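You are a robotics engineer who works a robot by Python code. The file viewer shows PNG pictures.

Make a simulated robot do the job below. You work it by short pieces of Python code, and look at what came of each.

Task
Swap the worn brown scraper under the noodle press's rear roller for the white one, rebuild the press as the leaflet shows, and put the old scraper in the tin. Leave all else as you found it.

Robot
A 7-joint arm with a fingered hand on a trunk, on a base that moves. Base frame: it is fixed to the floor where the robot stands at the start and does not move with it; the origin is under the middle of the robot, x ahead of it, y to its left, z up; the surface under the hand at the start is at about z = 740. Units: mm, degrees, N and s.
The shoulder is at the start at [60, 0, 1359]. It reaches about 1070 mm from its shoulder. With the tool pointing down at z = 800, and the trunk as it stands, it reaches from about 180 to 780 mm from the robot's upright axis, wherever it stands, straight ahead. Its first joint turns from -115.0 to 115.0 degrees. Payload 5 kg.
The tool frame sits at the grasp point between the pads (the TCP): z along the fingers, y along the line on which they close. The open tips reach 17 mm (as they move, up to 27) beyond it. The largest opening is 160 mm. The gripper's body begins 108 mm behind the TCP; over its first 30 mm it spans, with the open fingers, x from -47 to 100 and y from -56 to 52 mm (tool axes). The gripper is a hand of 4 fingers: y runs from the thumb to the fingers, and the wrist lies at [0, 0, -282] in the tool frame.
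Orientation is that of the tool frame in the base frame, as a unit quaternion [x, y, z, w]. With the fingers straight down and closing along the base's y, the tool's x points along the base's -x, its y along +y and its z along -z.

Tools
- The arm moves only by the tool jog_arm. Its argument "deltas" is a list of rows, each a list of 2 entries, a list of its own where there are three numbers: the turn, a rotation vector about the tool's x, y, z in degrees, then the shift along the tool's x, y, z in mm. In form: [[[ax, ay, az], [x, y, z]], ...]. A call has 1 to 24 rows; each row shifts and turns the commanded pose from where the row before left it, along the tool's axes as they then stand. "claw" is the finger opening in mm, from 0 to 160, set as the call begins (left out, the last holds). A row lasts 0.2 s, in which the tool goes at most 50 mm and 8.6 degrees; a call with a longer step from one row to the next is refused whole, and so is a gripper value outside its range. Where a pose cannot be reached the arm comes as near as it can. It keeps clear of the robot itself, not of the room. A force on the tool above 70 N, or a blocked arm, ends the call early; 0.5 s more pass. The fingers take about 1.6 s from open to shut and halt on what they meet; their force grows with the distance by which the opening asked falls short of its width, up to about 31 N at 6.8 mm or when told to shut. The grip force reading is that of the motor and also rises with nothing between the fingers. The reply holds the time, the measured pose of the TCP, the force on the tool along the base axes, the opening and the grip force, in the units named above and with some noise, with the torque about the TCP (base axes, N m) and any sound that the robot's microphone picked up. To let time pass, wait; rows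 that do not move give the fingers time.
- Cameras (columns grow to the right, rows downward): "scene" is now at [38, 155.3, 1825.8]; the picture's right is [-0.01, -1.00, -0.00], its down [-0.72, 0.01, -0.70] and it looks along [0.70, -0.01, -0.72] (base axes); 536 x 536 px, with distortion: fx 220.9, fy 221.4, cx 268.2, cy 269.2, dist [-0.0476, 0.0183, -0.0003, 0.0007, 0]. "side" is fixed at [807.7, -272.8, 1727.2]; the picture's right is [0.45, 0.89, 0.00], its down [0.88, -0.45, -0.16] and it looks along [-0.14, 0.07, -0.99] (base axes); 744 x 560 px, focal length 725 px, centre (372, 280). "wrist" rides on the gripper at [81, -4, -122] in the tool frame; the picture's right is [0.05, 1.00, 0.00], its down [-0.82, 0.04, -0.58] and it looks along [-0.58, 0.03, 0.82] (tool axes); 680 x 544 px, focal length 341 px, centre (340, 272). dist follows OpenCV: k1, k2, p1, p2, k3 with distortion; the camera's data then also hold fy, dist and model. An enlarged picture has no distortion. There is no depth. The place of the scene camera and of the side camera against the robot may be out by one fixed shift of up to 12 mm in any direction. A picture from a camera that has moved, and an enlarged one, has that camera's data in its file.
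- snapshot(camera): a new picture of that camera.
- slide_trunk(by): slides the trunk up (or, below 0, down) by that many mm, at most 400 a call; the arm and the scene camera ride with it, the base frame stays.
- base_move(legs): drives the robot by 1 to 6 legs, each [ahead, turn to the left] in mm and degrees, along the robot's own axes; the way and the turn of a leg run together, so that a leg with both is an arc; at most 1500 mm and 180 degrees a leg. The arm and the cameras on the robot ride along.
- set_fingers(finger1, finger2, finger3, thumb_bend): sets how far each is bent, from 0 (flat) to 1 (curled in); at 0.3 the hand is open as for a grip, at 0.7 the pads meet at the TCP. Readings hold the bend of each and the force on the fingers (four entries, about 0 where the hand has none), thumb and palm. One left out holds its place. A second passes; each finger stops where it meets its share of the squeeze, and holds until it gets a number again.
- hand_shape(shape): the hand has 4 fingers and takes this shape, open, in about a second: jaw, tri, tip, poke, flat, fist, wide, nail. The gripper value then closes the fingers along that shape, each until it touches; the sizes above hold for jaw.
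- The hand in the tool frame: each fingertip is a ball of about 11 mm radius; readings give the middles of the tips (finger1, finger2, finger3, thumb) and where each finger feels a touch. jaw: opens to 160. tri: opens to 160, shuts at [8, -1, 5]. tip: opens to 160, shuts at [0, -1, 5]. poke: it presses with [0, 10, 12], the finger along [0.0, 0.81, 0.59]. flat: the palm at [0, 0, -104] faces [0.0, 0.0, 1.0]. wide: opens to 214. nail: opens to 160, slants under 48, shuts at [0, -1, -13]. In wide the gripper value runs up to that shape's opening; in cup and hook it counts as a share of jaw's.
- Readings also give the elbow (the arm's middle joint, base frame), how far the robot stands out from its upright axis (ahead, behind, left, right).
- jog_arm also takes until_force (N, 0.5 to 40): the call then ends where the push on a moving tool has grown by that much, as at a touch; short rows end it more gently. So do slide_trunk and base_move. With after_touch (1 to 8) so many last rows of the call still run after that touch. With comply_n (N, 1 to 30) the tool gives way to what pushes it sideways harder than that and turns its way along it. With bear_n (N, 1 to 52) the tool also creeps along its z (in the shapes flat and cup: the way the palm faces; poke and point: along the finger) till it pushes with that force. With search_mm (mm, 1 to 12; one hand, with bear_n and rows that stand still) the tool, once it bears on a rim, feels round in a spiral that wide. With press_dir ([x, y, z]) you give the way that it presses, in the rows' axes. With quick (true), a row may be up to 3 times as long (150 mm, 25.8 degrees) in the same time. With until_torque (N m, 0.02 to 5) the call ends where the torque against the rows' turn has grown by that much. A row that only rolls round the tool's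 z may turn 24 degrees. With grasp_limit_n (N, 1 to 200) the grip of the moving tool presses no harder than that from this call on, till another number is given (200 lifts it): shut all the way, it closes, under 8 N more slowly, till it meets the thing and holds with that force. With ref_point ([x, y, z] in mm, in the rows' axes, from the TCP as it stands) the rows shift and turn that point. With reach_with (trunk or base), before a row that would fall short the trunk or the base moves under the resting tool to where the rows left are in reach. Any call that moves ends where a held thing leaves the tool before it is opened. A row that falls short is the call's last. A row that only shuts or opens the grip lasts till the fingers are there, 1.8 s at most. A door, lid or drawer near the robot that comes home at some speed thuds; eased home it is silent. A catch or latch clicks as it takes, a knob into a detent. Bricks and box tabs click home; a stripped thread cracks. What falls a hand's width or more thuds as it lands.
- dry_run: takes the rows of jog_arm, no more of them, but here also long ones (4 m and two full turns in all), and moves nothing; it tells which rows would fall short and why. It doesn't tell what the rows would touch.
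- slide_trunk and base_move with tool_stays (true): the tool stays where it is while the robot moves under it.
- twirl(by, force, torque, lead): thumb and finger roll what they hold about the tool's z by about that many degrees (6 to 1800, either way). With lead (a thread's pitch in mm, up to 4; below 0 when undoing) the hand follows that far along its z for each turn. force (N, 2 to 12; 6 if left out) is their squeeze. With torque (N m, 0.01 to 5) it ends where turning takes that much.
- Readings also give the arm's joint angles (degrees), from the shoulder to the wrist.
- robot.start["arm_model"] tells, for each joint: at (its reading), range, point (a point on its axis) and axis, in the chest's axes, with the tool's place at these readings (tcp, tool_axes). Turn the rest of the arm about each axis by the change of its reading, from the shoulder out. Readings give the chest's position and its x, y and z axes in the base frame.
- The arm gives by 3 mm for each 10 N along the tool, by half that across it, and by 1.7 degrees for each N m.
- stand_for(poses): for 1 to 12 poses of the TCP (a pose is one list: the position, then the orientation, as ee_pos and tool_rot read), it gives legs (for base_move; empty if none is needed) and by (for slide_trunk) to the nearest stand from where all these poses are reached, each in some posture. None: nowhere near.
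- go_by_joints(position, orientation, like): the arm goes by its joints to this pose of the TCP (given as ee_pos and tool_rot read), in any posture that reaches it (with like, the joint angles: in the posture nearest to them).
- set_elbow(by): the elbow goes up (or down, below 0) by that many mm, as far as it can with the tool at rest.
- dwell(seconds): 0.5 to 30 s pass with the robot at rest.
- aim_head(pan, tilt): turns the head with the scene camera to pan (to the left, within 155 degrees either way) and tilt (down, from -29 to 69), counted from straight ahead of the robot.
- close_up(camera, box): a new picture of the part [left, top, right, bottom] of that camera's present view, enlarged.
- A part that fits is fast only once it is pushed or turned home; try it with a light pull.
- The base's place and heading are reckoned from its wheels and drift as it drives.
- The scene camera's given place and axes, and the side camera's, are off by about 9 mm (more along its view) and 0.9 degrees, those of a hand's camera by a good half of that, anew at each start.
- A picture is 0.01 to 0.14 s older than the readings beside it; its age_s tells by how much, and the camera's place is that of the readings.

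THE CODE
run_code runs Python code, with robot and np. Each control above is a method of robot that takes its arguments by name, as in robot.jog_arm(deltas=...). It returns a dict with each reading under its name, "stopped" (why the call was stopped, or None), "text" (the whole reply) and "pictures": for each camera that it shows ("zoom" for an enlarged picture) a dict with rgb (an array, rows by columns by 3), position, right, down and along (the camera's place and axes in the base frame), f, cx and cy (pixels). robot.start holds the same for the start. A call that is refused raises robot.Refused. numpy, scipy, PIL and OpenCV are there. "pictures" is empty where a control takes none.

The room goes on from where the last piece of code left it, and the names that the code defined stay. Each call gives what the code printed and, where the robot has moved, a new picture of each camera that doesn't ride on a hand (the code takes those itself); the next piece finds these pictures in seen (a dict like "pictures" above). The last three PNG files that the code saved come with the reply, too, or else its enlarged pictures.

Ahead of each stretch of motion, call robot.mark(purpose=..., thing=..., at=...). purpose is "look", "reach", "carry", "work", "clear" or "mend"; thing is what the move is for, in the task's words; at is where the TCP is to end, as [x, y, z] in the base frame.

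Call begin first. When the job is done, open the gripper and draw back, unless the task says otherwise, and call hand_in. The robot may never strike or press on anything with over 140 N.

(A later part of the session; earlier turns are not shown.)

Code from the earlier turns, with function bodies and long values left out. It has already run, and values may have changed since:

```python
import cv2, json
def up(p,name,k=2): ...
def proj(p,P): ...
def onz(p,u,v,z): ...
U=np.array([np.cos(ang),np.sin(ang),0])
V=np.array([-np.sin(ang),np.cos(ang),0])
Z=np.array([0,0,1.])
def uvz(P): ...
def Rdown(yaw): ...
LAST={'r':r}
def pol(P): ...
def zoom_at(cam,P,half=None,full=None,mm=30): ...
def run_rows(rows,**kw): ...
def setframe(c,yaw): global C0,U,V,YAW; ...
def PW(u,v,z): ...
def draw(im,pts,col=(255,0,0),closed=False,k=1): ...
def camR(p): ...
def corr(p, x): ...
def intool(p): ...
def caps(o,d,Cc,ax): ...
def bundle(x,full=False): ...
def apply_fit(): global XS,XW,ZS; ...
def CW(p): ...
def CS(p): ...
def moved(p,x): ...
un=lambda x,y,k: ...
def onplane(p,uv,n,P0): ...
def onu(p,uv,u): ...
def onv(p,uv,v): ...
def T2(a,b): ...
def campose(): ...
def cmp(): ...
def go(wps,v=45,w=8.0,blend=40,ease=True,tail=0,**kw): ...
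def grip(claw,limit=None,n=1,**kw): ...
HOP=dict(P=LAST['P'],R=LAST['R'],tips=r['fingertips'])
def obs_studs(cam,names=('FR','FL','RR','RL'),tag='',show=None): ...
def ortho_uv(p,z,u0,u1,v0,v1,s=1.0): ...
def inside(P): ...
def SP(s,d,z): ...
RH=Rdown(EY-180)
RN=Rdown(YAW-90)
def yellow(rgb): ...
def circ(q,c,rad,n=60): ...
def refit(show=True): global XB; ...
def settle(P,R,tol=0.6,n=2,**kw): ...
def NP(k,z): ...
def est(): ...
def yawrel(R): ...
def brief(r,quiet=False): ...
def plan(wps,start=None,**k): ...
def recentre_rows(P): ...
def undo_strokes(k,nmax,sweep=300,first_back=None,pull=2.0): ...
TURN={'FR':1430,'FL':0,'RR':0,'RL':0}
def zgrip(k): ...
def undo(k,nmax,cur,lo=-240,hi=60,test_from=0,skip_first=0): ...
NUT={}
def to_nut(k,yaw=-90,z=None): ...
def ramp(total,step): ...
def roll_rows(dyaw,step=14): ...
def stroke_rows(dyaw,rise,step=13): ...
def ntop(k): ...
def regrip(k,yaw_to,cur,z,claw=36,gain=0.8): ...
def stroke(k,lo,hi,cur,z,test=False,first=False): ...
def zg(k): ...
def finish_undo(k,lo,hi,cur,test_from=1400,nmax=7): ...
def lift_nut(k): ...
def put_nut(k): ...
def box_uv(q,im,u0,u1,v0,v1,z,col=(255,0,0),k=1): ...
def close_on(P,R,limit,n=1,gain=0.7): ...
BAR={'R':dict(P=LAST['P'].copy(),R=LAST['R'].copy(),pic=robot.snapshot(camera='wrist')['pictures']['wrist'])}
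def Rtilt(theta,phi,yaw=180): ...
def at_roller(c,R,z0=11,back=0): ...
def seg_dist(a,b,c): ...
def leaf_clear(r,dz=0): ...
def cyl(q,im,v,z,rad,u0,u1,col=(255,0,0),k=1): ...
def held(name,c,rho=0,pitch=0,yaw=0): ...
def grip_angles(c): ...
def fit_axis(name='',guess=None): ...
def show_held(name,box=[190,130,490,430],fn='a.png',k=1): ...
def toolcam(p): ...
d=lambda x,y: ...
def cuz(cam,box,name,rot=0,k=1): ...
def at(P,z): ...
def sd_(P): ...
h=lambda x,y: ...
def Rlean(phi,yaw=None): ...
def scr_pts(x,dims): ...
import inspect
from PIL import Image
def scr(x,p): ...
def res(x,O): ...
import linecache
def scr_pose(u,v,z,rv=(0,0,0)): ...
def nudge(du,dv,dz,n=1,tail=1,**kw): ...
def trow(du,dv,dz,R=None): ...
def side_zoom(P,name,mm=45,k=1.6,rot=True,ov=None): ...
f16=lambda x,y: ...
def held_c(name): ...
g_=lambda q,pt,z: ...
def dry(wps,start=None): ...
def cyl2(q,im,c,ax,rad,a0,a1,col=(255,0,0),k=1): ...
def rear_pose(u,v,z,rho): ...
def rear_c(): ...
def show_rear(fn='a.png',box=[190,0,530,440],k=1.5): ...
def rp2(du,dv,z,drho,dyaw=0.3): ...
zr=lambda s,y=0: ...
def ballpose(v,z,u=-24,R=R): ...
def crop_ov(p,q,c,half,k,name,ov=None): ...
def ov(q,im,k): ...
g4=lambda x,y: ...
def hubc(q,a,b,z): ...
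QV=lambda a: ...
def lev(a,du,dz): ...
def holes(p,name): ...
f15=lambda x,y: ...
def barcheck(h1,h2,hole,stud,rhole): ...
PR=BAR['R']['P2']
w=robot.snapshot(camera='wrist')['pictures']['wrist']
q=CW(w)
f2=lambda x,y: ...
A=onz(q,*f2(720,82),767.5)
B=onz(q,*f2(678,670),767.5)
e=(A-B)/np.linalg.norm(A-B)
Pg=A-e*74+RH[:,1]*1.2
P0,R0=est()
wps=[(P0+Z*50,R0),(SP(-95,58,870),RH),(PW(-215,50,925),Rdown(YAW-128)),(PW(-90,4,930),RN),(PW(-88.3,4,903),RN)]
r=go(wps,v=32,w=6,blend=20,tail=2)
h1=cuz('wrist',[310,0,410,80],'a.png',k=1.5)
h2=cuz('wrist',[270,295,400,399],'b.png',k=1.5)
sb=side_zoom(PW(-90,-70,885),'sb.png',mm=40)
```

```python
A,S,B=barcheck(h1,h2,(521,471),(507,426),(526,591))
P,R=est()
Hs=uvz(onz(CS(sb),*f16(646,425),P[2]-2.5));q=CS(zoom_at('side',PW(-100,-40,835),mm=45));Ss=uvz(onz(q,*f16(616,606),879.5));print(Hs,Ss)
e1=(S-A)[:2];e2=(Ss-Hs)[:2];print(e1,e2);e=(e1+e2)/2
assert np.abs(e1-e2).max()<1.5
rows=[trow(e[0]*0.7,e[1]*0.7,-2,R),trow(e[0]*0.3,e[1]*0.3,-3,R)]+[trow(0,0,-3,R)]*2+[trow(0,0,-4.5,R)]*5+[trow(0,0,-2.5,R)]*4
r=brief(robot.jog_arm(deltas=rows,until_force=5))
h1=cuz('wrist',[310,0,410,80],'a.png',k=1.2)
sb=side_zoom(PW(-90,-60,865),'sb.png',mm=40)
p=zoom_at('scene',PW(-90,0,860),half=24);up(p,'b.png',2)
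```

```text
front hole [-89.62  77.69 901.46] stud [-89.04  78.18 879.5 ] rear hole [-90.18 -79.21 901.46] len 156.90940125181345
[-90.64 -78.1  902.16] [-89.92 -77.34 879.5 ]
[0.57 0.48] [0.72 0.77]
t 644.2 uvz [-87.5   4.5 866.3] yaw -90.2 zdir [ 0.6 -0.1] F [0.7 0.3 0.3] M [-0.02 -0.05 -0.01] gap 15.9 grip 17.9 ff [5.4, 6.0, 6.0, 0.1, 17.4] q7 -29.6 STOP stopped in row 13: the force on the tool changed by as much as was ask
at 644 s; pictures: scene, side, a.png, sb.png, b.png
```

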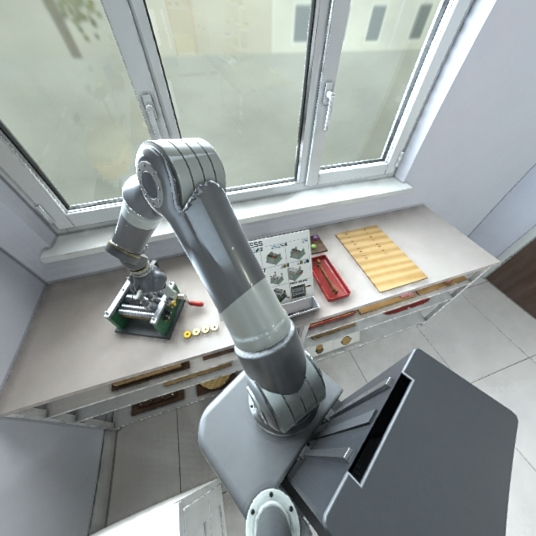

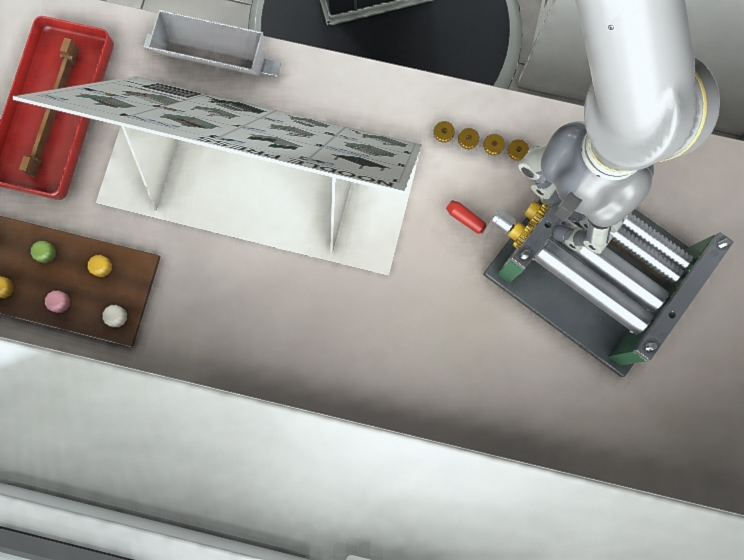

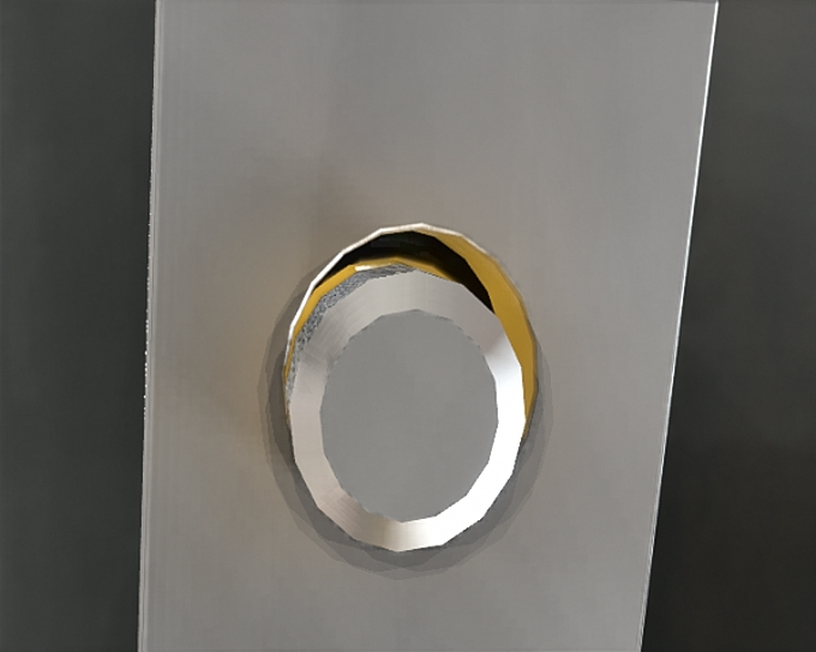

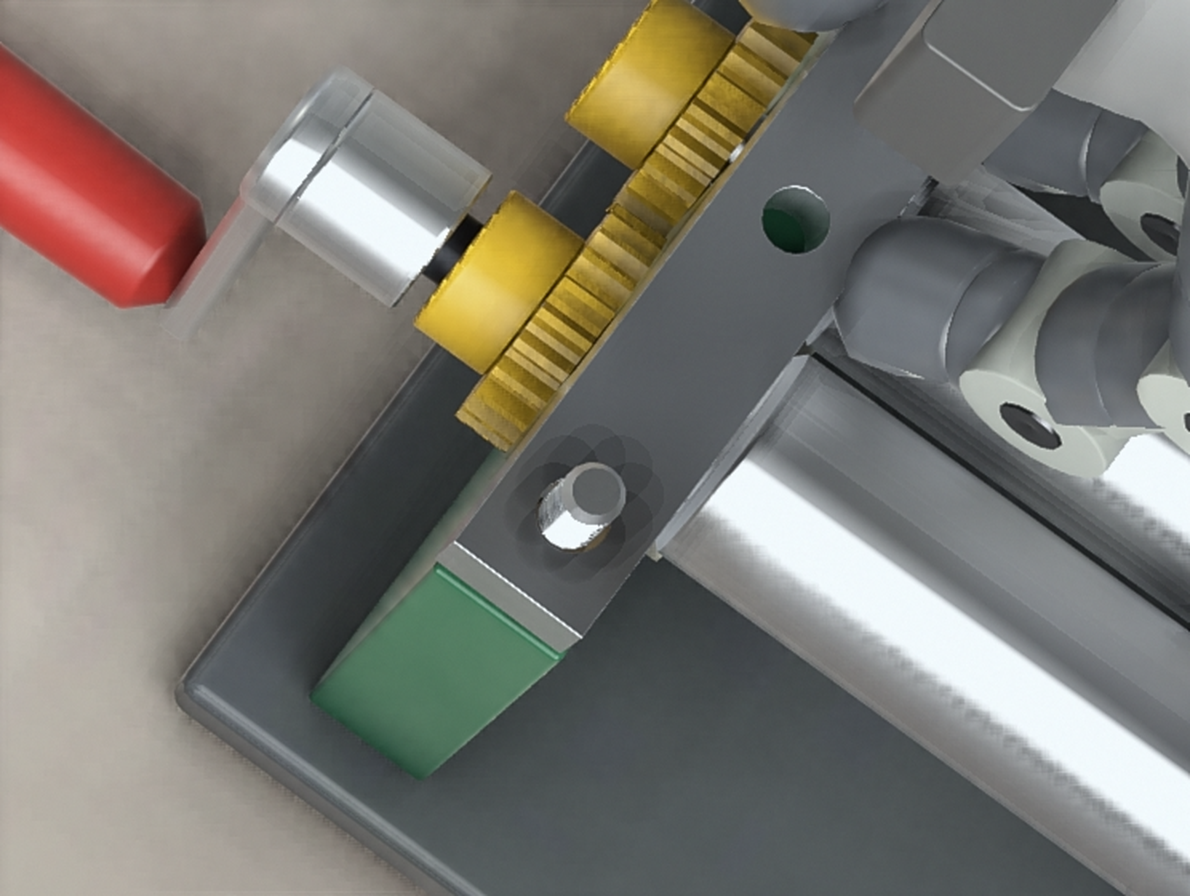

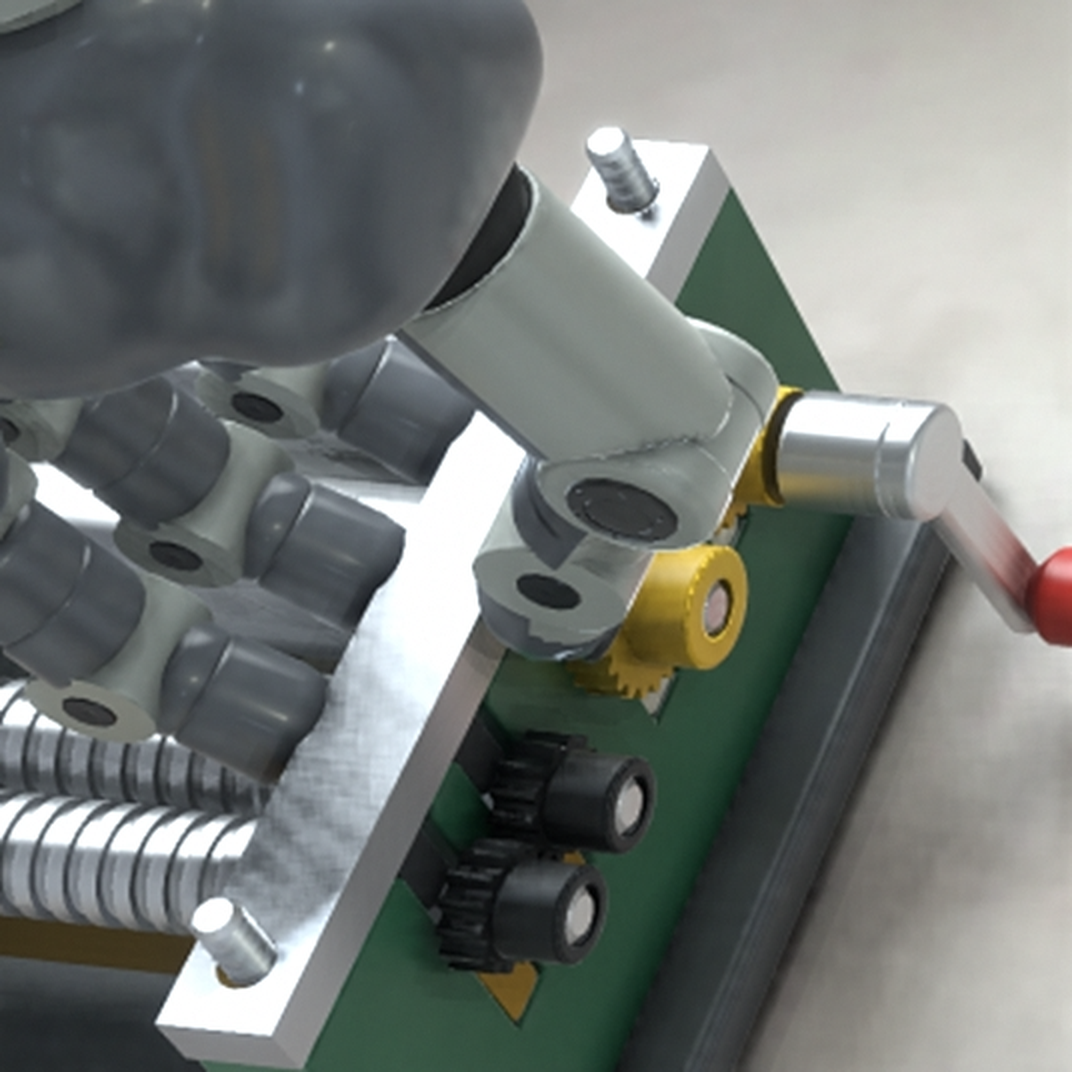

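```python
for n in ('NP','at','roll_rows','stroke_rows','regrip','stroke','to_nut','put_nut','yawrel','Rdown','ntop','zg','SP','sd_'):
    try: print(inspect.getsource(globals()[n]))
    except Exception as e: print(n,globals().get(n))
print(TURN)
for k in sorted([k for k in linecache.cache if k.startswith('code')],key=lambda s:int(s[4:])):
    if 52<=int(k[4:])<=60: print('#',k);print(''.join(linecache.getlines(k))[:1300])
for k in NUT: pass
im=np.hstack([NUT['FR']['pic']['rgb'],NUT['RR']['pic']['rgb']]);Image.fromarray(im).save('a.png')
```

```text
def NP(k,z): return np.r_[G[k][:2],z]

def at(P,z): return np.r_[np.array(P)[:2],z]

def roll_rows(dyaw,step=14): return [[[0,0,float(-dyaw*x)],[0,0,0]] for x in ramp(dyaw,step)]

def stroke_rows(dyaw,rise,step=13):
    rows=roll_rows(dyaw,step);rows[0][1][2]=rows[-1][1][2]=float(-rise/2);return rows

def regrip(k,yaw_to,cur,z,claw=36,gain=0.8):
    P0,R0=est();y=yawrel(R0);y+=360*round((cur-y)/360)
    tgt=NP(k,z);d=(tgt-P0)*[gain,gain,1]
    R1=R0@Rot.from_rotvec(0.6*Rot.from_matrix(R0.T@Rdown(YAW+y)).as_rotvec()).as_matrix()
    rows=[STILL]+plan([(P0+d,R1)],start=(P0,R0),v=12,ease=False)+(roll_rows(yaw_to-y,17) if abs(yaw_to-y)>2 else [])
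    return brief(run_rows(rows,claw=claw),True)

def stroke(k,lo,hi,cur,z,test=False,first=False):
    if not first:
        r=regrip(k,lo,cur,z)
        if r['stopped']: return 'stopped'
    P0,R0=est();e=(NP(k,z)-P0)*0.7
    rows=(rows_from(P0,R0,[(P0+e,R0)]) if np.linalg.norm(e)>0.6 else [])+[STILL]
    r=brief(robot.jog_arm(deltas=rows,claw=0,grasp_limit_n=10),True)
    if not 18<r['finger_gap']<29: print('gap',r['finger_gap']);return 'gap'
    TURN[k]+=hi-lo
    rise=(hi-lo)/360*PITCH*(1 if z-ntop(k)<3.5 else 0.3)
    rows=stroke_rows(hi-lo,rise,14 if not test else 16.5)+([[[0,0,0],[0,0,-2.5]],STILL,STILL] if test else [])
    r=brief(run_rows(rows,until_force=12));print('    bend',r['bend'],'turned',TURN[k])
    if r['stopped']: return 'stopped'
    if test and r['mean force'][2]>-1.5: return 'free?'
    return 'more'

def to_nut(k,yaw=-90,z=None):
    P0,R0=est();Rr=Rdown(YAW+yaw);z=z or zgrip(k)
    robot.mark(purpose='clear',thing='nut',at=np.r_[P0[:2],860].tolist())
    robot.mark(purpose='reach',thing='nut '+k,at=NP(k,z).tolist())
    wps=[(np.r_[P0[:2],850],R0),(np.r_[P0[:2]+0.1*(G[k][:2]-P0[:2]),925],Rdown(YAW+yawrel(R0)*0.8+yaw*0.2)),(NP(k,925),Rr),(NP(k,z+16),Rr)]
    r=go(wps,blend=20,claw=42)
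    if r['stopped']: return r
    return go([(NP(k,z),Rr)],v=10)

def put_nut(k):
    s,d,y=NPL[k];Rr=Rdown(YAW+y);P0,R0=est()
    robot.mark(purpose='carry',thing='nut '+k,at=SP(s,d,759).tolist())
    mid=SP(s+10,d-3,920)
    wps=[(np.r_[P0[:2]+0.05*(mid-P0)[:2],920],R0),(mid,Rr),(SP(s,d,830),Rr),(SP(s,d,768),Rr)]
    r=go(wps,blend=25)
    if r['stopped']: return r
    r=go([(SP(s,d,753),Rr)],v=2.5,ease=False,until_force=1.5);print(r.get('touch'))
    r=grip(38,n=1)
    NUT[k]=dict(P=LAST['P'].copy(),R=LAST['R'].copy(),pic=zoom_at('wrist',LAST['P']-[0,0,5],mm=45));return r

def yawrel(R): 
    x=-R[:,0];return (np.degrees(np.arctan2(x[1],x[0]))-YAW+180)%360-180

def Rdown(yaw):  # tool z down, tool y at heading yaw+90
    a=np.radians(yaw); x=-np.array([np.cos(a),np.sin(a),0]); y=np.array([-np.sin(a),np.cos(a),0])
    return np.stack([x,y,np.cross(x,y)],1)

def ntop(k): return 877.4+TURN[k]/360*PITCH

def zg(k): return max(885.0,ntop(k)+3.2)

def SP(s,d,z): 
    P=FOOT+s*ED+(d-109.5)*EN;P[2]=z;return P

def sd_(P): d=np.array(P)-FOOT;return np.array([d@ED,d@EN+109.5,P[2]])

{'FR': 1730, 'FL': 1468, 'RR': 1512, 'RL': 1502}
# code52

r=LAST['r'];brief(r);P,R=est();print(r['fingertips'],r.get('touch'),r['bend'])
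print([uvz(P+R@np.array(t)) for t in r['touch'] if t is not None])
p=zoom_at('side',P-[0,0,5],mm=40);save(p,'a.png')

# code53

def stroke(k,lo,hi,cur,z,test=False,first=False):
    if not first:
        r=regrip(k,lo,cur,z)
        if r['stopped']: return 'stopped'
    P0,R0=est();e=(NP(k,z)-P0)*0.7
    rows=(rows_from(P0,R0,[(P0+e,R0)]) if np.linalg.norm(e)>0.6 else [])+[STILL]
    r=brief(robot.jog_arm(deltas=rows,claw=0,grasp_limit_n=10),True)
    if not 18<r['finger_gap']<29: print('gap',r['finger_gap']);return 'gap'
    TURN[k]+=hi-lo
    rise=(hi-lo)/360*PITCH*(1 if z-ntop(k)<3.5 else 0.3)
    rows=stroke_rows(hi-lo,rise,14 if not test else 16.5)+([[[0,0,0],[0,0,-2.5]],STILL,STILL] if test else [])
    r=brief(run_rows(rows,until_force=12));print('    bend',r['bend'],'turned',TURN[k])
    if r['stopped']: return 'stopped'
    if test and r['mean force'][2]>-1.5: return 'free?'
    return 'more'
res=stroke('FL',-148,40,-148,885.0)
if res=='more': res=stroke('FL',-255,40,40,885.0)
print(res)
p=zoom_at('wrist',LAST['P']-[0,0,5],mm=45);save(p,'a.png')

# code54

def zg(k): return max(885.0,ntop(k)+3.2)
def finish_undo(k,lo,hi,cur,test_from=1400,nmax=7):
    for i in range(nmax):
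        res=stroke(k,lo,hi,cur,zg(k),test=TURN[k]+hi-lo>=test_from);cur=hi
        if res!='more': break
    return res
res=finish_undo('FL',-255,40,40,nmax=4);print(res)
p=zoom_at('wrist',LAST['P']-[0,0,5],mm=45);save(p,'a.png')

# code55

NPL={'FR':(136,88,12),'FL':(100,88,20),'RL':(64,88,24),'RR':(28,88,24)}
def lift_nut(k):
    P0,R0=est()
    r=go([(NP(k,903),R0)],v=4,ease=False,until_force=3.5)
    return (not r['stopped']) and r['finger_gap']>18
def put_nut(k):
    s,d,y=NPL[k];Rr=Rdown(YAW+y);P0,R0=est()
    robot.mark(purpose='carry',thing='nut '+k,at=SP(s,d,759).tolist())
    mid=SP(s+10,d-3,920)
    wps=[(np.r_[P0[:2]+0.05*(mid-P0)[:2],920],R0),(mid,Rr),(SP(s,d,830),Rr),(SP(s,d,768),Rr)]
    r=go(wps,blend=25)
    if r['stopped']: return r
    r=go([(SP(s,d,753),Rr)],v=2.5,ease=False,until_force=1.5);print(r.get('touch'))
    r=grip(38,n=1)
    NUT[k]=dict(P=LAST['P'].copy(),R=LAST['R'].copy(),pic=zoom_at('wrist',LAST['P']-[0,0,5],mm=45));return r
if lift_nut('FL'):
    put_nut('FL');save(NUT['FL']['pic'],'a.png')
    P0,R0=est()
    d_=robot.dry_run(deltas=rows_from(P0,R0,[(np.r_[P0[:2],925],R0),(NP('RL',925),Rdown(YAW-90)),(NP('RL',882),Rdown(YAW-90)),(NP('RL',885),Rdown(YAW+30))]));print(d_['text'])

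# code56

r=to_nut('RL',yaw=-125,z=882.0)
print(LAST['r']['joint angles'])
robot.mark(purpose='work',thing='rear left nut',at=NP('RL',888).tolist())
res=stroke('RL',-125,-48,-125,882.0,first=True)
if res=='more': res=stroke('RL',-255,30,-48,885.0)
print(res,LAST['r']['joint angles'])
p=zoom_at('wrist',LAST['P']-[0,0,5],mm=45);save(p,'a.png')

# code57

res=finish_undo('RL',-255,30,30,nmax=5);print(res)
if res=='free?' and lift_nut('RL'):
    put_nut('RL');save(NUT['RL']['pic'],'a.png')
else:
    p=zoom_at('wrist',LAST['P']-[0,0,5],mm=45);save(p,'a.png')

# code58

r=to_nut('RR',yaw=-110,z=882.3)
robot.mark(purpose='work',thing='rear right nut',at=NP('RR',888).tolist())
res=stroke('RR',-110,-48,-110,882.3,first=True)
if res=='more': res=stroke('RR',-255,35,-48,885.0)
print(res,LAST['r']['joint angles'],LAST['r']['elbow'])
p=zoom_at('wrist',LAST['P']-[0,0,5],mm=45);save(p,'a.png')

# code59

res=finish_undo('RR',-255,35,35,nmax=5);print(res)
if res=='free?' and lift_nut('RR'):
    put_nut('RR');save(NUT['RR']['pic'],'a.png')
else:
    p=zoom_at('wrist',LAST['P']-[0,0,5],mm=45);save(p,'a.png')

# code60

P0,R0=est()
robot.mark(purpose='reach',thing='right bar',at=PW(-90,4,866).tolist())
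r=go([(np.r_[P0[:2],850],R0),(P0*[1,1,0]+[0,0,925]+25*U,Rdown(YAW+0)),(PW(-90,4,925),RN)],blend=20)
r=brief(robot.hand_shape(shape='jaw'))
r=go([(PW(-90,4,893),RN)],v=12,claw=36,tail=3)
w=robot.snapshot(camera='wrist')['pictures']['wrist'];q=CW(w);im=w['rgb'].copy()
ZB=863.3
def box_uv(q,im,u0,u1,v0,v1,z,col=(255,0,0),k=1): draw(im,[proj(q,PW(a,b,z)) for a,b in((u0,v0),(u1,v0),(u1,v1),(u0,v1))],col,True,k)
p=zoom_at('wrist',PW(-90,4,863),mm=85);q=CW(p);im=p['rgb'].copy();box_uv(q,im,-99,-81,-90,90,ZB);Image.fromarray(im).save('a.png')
at 644 s; pictures: a.png
```

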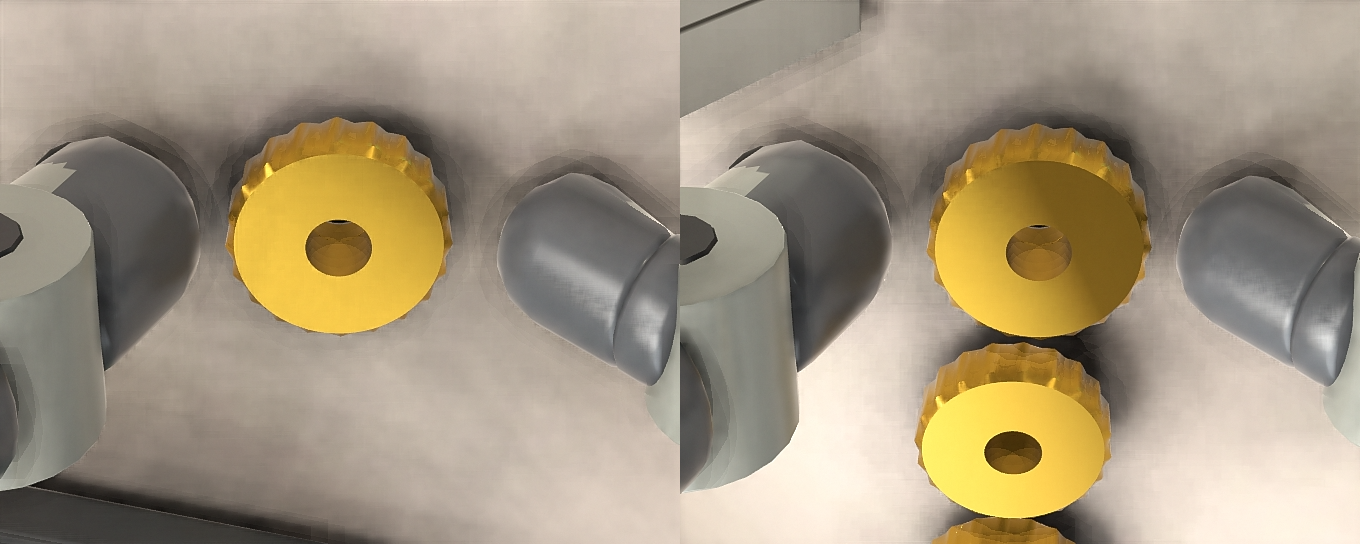

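```python
from scipy import ndimage as ndi
def fitc(p,c0,radii,rng=4.0,q=None,ex=None,ey=None):
    """centre of concentric level circles (radii) near c0, in the plane through c0"""
    q=q or CW(p);ex=U if ex is None else ex;ey=V if ey is None else ey
    im=ndi.gaussian_filter(p['rgb'].astype(float),(1.0,1.0,0));t=np.linspace(0,2*np.pi,72,endpoint=False)
    dirs=np.outer(np.cos(t),ex)+np.outer(np.sin(t),ey)
    def samp(Ps):
        d=Ps-q['position'];z=d@q['along'];x=q['cx']+q['f']*(d@q['right'])/z;y=q['cy']+q['f']*(d@q['down'])/z
        return np.stack([ndi.map_coordinates(im[...,i],[y,x],order=1,mode='nearest') for i in range(3)],-1)
    def score(c):
        return sum(np.sqrt(np.linalg.norm(samp(c+dirs*(r+0.22))-samp(c+dirs*(r-0.22)),axis=1)+1).mean() for r in radii)
    best=np.array(c0,float)
    for R_,st in((rng,0.25),(0.3,0.06)):
        g=np.arange(-R_,R_+1e-6,st);c1=best.copy()
        sc=[(score(c1+a*ex+b*ey),a,b) for a in g for b in g];s_,a,b=max(sc);best=c1+a*ex+b*ey
    return best,s_
def ring(q,im,c,r,col=(255,0,0),k=1): draw(im,[proj(q,c+r*(np.cos(t)*U+np.sin(t)*V)) for t in np.linspace(0,2*np.pi,48)],col,False,k)
# try on the old picture
pp=NUT['FR']['pic'];q=CW(pp);c0=onz(q,338,246,754.8)
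for rr_ in([4.2],[4.4],[4.6],[12.8],[13.1],[13.4],[13.7]):
    c,s_=fitc(pp,c0,rr_,1.5);print(rr_,np.round(uvz(c),2),round(s_,2))
robot.mark(purpose='clear',thing='right bar',at=PW(-88,4,905).tolist())
r=grip(30,n=1)
k='FR';Rk=Rdown(YAW+20);Pk=NUT[k]['P']
robot.mark(purpose='reach',thing='front right nut',at=Pk.tolist())
r=go([(PW(-88,4,915),RN),(PW(-130,40,925),Rdown(YAW-50)),(at(Pk,905),Rk)],v=45,w=8,blend=20,claw=44)
r=brief(robot.hand_shape(shape='tip'))
r=go([(at(Pk,790),Rk)],v=24,claw=40,tail=1)
def see_nut(c0,fn='a.png'):
    p=zoom_at('wrist',c0,mm=40);c,s_=fitc(p,c0,[4.3,13.4],5);q=CW(p);im=p['rgb'].copy()
    ring(q,im,c,4.3);ring(q,im,c,13.4);Image.fromarray(im).save(fn);print('nut',np.round(uvz(c),2),round(s_,2));return c
cN=see_nut(at(Pk,754.8))
```

```text
[4.2] [-177.92   72.22  754.8 ] 9.62
[4.4] [-177.86   72.28  754.8 ] 12.12
[4.6] [-177.86   72.28  754.8 ] 9.36
[12.8] [-177.12   71.34  754.8 ] 4.35
[13.1] [-177.29   71.6   754.8 ] 4.69
[13.4] [-177.48   71.91  754.8 ] 5.28
[13.7] [-177.86   72.22  754.8 ] 7.68
t 645.4 uvz [-87.7   4.5 865.9] yaw -90.2 zdir [ 0.5 -0.1] F [ 0.2 -0.1  0.4] M [-0.04  0.02  0.  ] gap 29.6 grip 0.0 ff [0.0, 0.0, 0.0, 0.0, 0.0] q7 -29.6 
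t 649.0 uvz [-179.    75.1  905.9] yaw 20.4 zdir [-0.3  0.1] F [ 0.4 -0.1  0.2] M [ 0.   -0.01  0.  ] gap 42.9 grip 0.0 ff [0.0, 0.0, 0.0, 0.0, 0.1] q7 -126.5 
t 649.9 uvz [-178.9   74.6  905.9] yaw 20.2 zdir [-0.4  0.1] F [-0.4 -0.1  0.3] M [ 0.   -0.02 -0.01] gap 159.8 grip 0.1 ff [0.0, 0.1, 0.0, 0.0, 0.0] q7 -126.4 
t 651.8 uvz [-178.4   74.1  788.7] yaw 20.2 zdir [ 0.1 -0.2] F [ 0.7  0.2 -0.3] M [-0.01  0.02  0.  ] gap 56.6 grip 0.1 ff [0.1, 0.0, 0.0, 0.0, 0.1] q7 -108.2 
nut [-178.48   71.3   754.8 ] 11.61
at 652 s; pictures: scene, side, a.png
```

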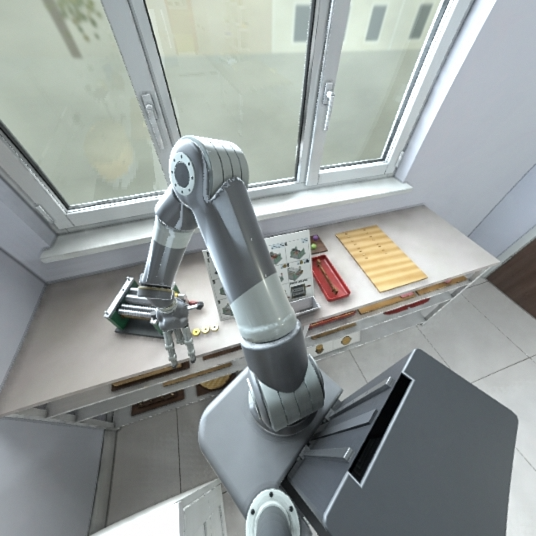

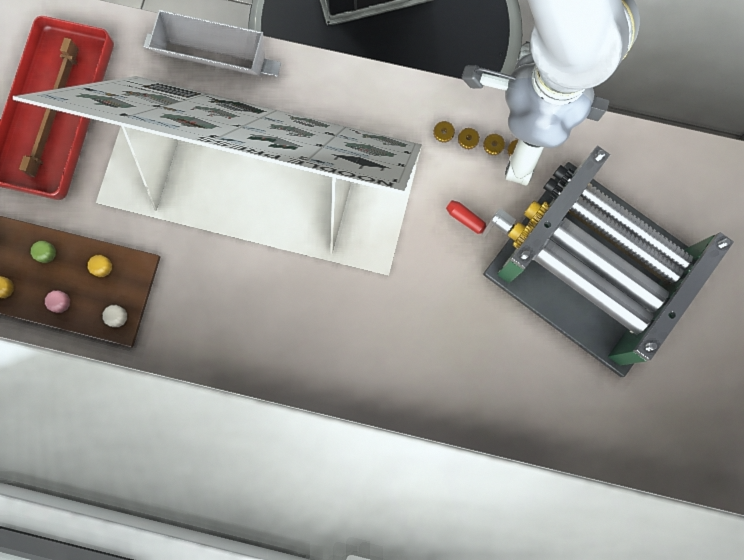

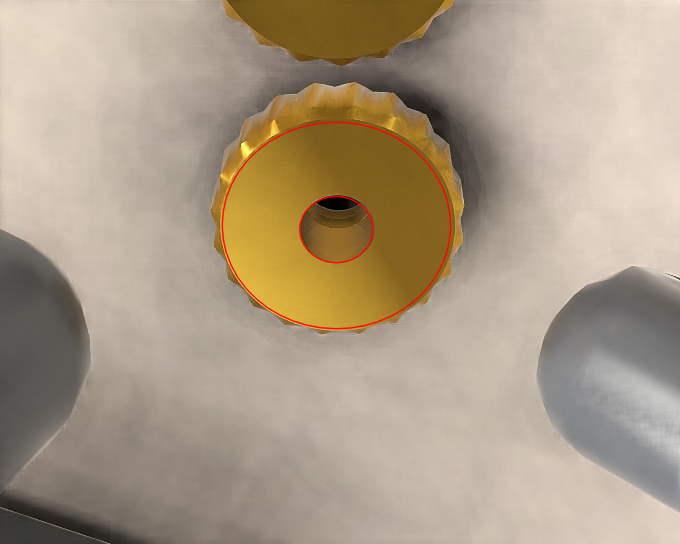

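```python
def pick_nut(k,cN,Rk):
    Pg=at(cN+Rk[:,1]*1.3,760.2)
    r=go([(at(Pg,772),Rk)],v=12,ease=False)
    r=go([(Pg,Rk)],v=4,ease=False,until_force=3)
    P,R=est();Pc=at(Pg,max(760.2,P[2]) if r['stopped'] else 760.2)
    r=close_on(Pc,Rk,10,n=3)
    assert 20<r['finger_gap']<29
    NZ[k]=LAST['P'][2]-754.8
    return r
NZ={}
def carry_nut(k,yaw):
    P0,R0=est();Rr=Rdown(YAW+yaw)
    robot.mark(purpose='carry',thing={'F':'front ','R':'rear '}[k[0]]+{'R':'right','L':'left'}[k[1]]+' nut',at=NP(k,887).tolist())
    T=NP(k,928)+Rr[:,1]*1.3
    return go([(at(P0,860),R0),(at(P0+0.1*(T-P0),930),R0),(at(T,934),Rr),(T,Rr)],v=36,w=6,blend=18,tail=2)
def see_both(k,fn='a.png'):
    P,R=est();c0=at(P-R[:,1]*1.3,P[2]-NZ[k]);p=zoom_at('wrist',(c0+NP(k,879.5))/2,half=70)
    c,s1_=fitc(p,c0,[4.4,13.8],4);s,s2_=fitc(p,NP(k,879.5),[2.95],3.5);q=CW(p);im=cv2.resize(p['rgb'],None,fx=1.6,fy=1.6,interpolation=cv2.INTER_CUBIC)
    ring(q,im,c,4.4,k=1.6);ring(q,im,c,13.8,k=1.6);ring(q,im,s,2.95,k=1.6);ring(q,im,at(s,863.3),4.6,(0,0,255),k=1.6);Image.fromarray(im).save(fn)
    print('nut',np.round(uvz(c),2),round(s1_,1),'in tool',np.round(R.T@(c-P),1),'stud',np.round(uvz(s),2),round(s2_,1));return c,s
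cN,_=fitc(zoom_at('wrist',cN,mm=40),cN,[4.4,13.8],1)
pick_nut('FR',cN,Rk)
r=carry_nut('FR',45)
c,s=see_both('FR')
```

```text
t 653.1 uvz [-179.3   73.4  773. ] yaw 20.1 zdir [ 0.1 -0.1] F [0.6 0.7 0.4] M [-0.    0.01 -0.01] gap 40.4 grip 0.0 ff [0.0, 0.0, 0.0, 0.1, 0.0] q7 -106.1 
t 654.2 uvz [-178.5   71.   760.2] yaw 19.7 zdir [0.  0.2] F [ 0.5 -0.   0.5] M [0.   0.01 0.01] gap 40.7 grip 0.0 ff [0.0, 0.0, 0.1, 0.1, 0.1] q7 -104.7 
t 655.5 uvz [-179.4   73.7  759.1] yaw 19.7 zdir [0.  0.2] F [-0.1  0.   0.3] M [-0.01  0.02 -0.01] gap 26.9 grip 9.8 ff [0.0, 4.8, 0.1, 0.0, 4.8] q7 -104.3 
   touch [None, [-184.5, 85.5, 752.9], None, [-173.6, 59.3, 753.9]]
t 658.3 uvz [-90.5  79.  928.8] yaw 45.2 zdir [-0.2 -0.2] F [ 0.6 -0.1 -0.5] M [ 0.04 -0.02  0.02] gap 27.0 grip 10.1 ff [0.1, 7.2, 0.0, 0.0, 7.1] q7 -148.4 
nut [-90.41  78.23 924.56] 13.6 in tool [ 0.5 -0.6  4.3] stud [-89.71  78.6  879.5 ] 8.0
at 658 s; pictures: scene, side, a.png
```

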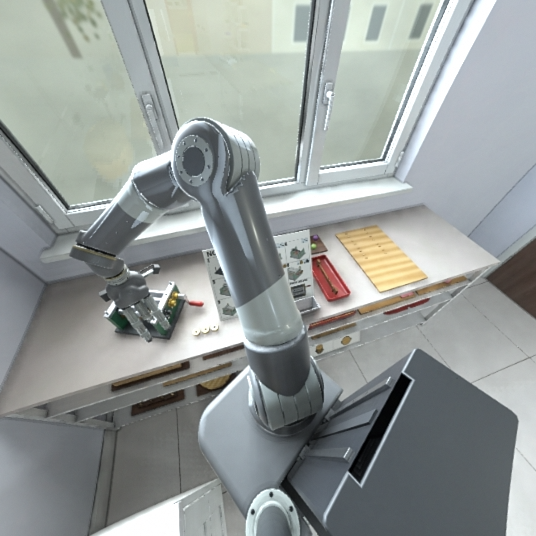

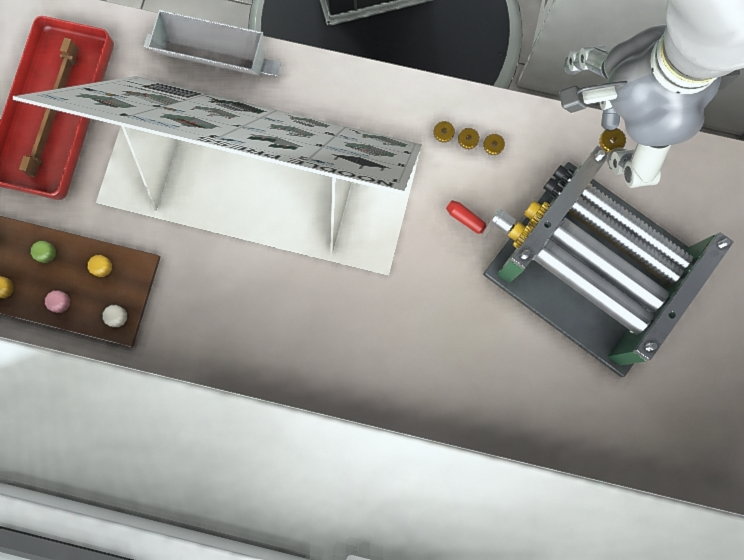

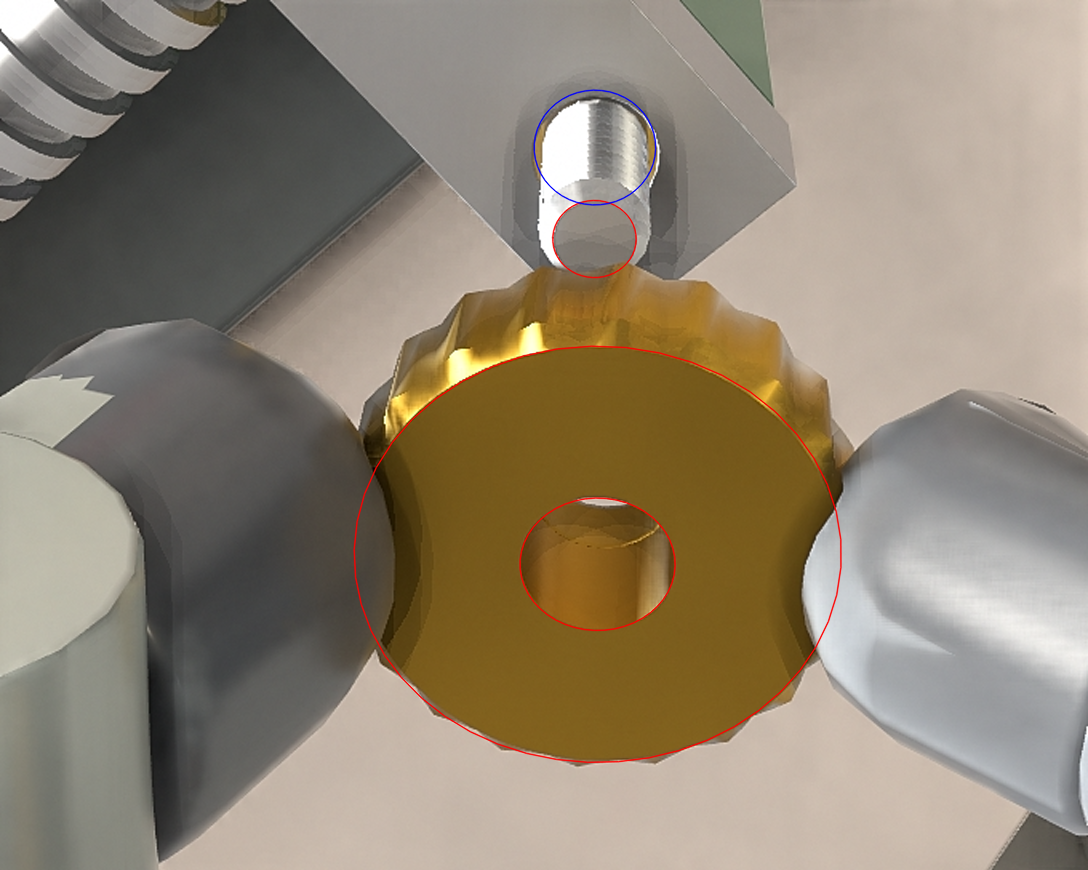

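```python
STUD={}
def seat_nut(k,c,s):
    P,R=est();off=c-P;STUD[k]=s.copy()
    T=at(s-off,879.5+14.1+2.5-off[2])
    r=go([(T,R)],v=12,ease=True)
    P,R2=est();e=uvz(T)-uvz(P)
    rows=[trow(e[0]*0.8,e[1]*0.8,-0.5,R2)]+[trow(0,0,-1.5,R2)]*4+[trow(0,0,-2.5,R2)]*5
    r=brief(robot.jog_arm(deltas=rows,until_force=2.5))
    P,R2=est();print('nut top',round(P[2]+off[2],1),'xy err',np.round((uvz(P)-uvz(T))[:2],1),r.get('touch'))
    return r
r=seat_nut('FR',c,s)
def nut_view(k,fn='a.png',ztop=None):
    P,R=est();p=zoom_at('wrist',at(STUD[k],ztop or 880),half=60);up(p,fn,2);return p
p=nut_view('FR')
p=zoom_at('scene',NP('FR',875),half=18);up(p,'b.png',2)
```

```text
t 659.5 uvz [-89.8  80.  900.7] yaw 45.2 zdir [-0.2 -0.2] F [-0.2 -0.1 -1. ] M [ 0.01  0.03 -0.06] gap 27.0 grip 9.9 ff [0.0, 7.2, 0.1, 0.0, 7.1] q7 -145.2 
t 662.0 uvz [-89.6  78.1 886.7] yaw 45.1 zdir [-0.2 -0.3] F [ 0.5 -0.4  1.4] M [0.   0.01 0.01] gap 27.0 grip 9.8 ff [0.1, 8.1, 0.0, 0.1, 8.6] q7 -143.9 STOP stopped in row 10: the force on the tool changed by as much as was ask
nut top 882.5 xy err [ 0.2 -1.2] [None, [0.5, 13.1, 5.9], None, [-1.0, -15.1, 3.8]]
at 662 s; pictures: scene, side, a.png, b.png
```

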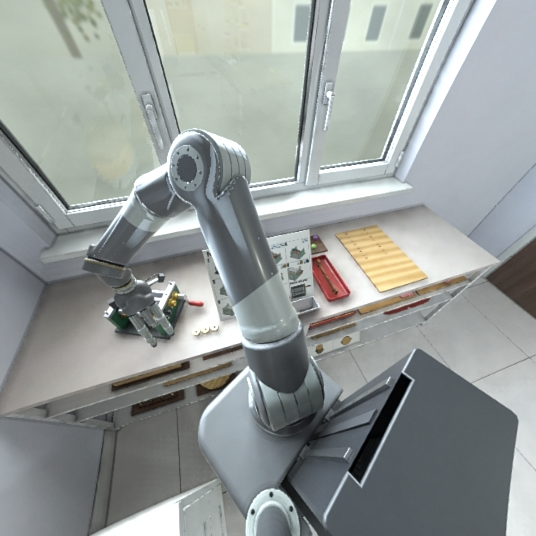

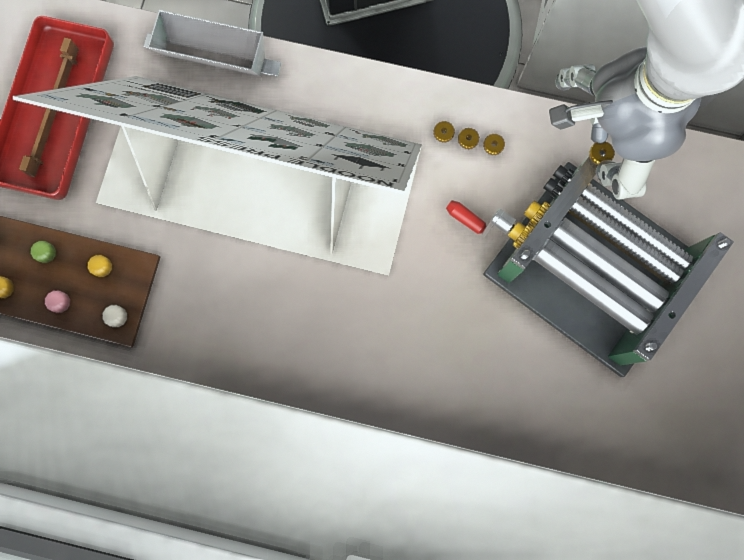

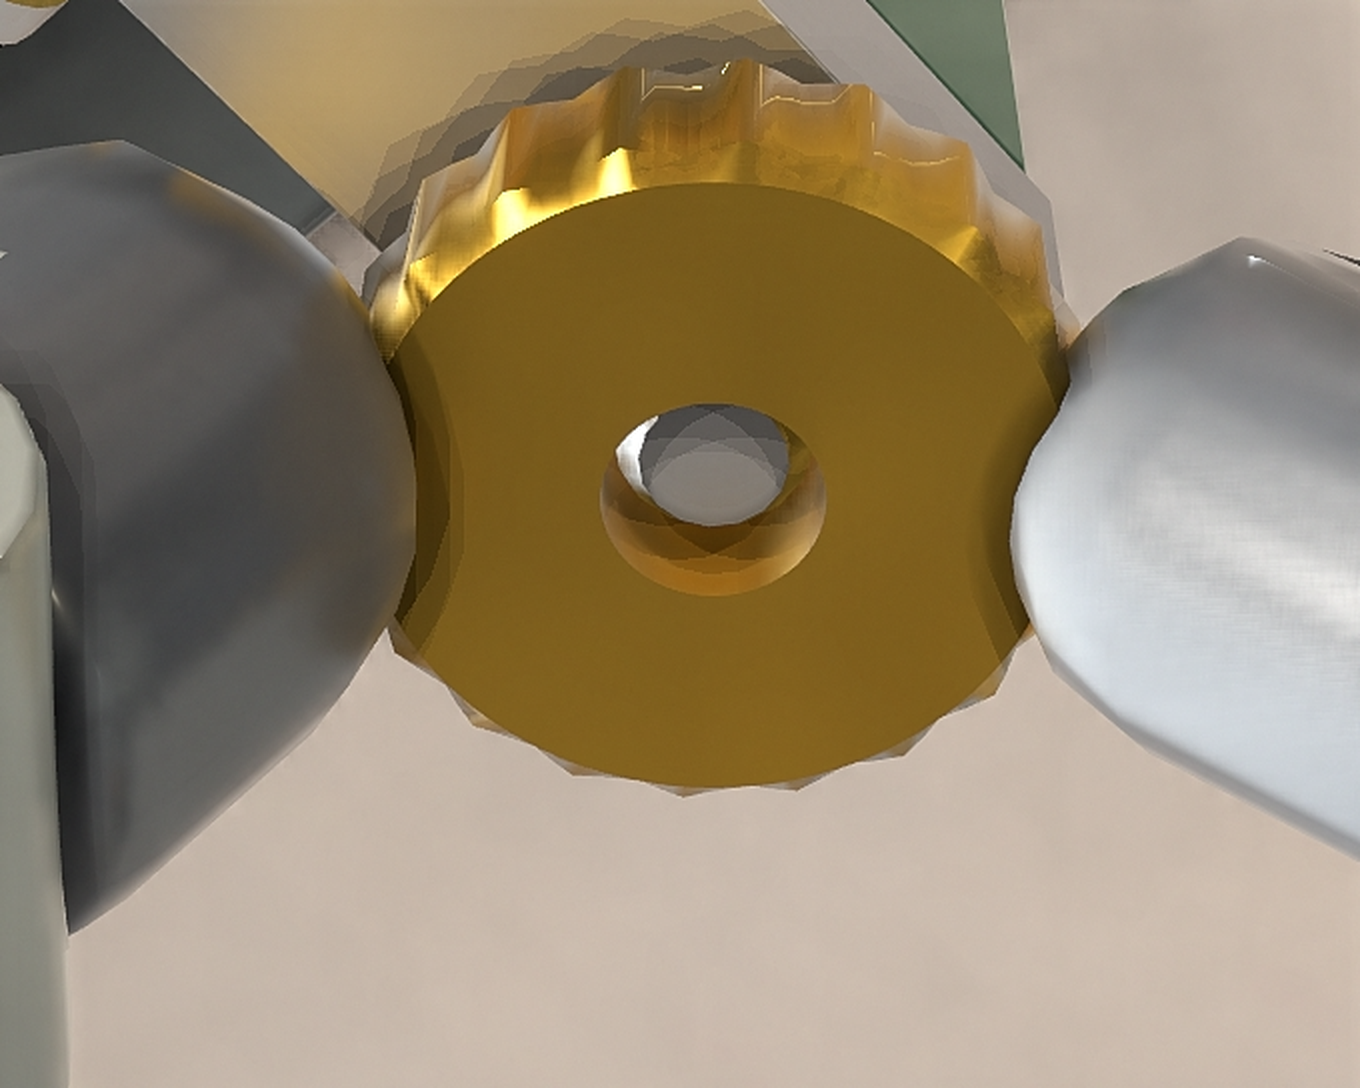

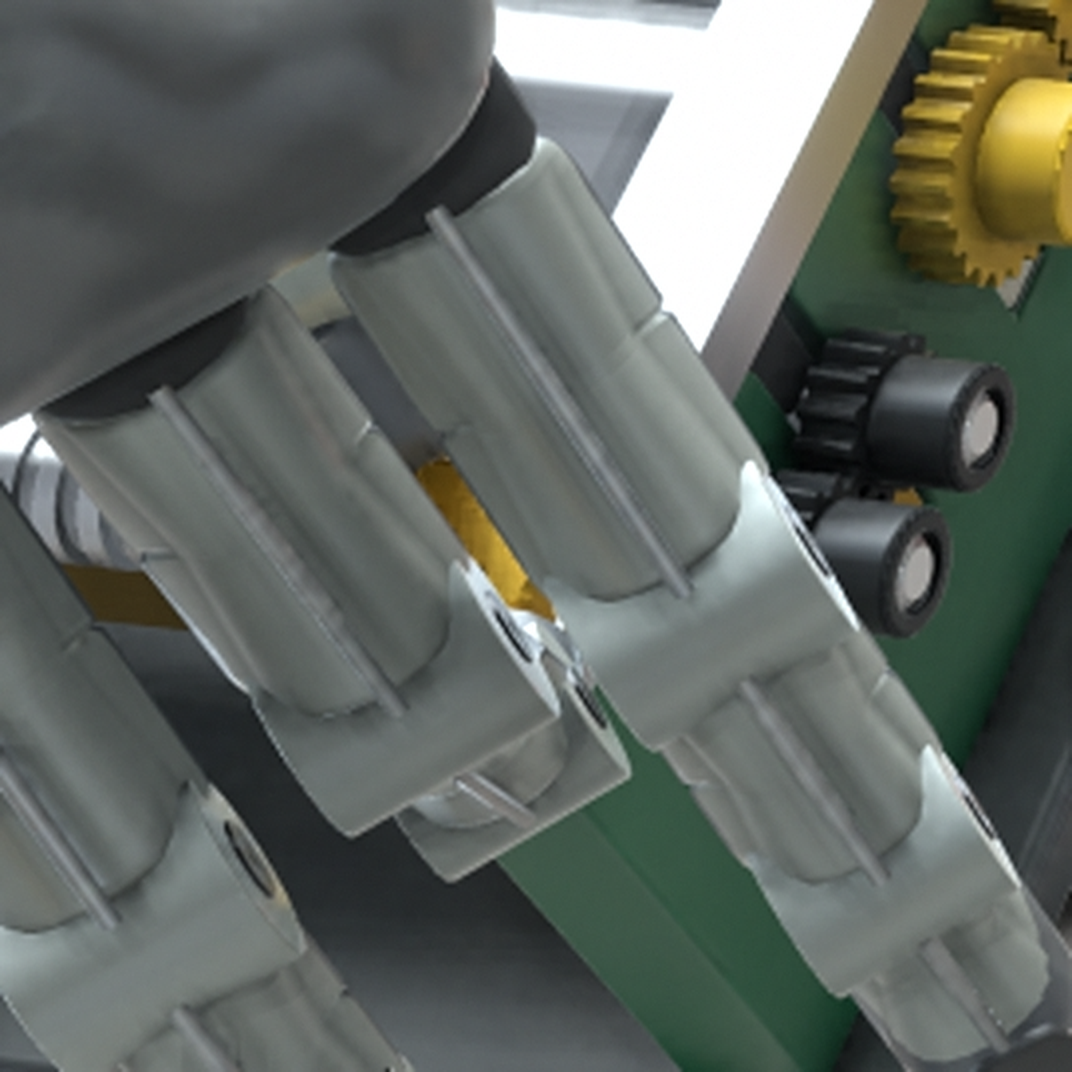

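```python
def nut_height(k,fn=None,z0=880):
    p=zoom_at('wrist',at(STUD[k],880),half=60);q=CW(p)
    s,s2_=fitc(p,at(STUD[k],879.5),[2.95],2.5)
    best=max((fitc(p,at(s,z),[4.4,13.8],0.0)[1],z) for z in np.arange(876,884,0.25))
    c,_=fitc(p,at(s,best[1]),[4.4,13.8],0.25)
    # remaining offset along the line of sight -> height
    o=q['position'];d=c-o;h=(s-o)[:2];t=(h@h)/(d[:2]@h);z=o[2]+t*d[2]
    if fn:
        im=cv2.resize(p['rgb'],None,fx=1.5,fy=1.5,interpolation=cv2.INTER_CUBIC)
        ring(q,im,c,4.4,k=1.5);ring(q,im,c,13.8,k=1.5);ring(q,im,s,2.95,(0,0,255),k=1.5);Image.fromarray(im).save(fn)
    print('   nut top %.2f'%z,'stud',np.round(uvz(s)[:2],1),round(s2_,1),round(best[0],1));return z
z0_=nut_height('FR','b.png')
DONE={'FR':0}
robot.mark(purpose='work',thing='front right nut',at=NP('FR',882).tolist())
r=brief(run_rows(stroke_rows(-300,-1.6,14),until_force=12,until_torque=0.15));DONE['FR']+=300
print(r.get('touch'),r['joint angles'])
z1_=nut_height('FR','a.png')
```

```text
nut top 882.43 stud [-88.7  77.5] 9.7 15.0
t 667.3 uvz [-90.   78.9 885.5] yaw 104.8 zdir [-0.2  0.3] F [-1.2 -2.9  1. ] M [-0.01 -0.    0.03] gap 26.7 grip 9.8 ff [0.1, 8.3, 0.1, 0.1, 7.5] q7 117.2 
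[None, [-0.2, 14.6, 5.4], None, [-0.3, -13.1, 3.8]] [-26.4, 30.5, -16.5, 110.2, 0.2, 48.0, 117.2]
   nut top 881.37 stud [-90.2  79. ] 10.8 16.6
at 667 s; pictures: scene, side, b.png, a.png
```

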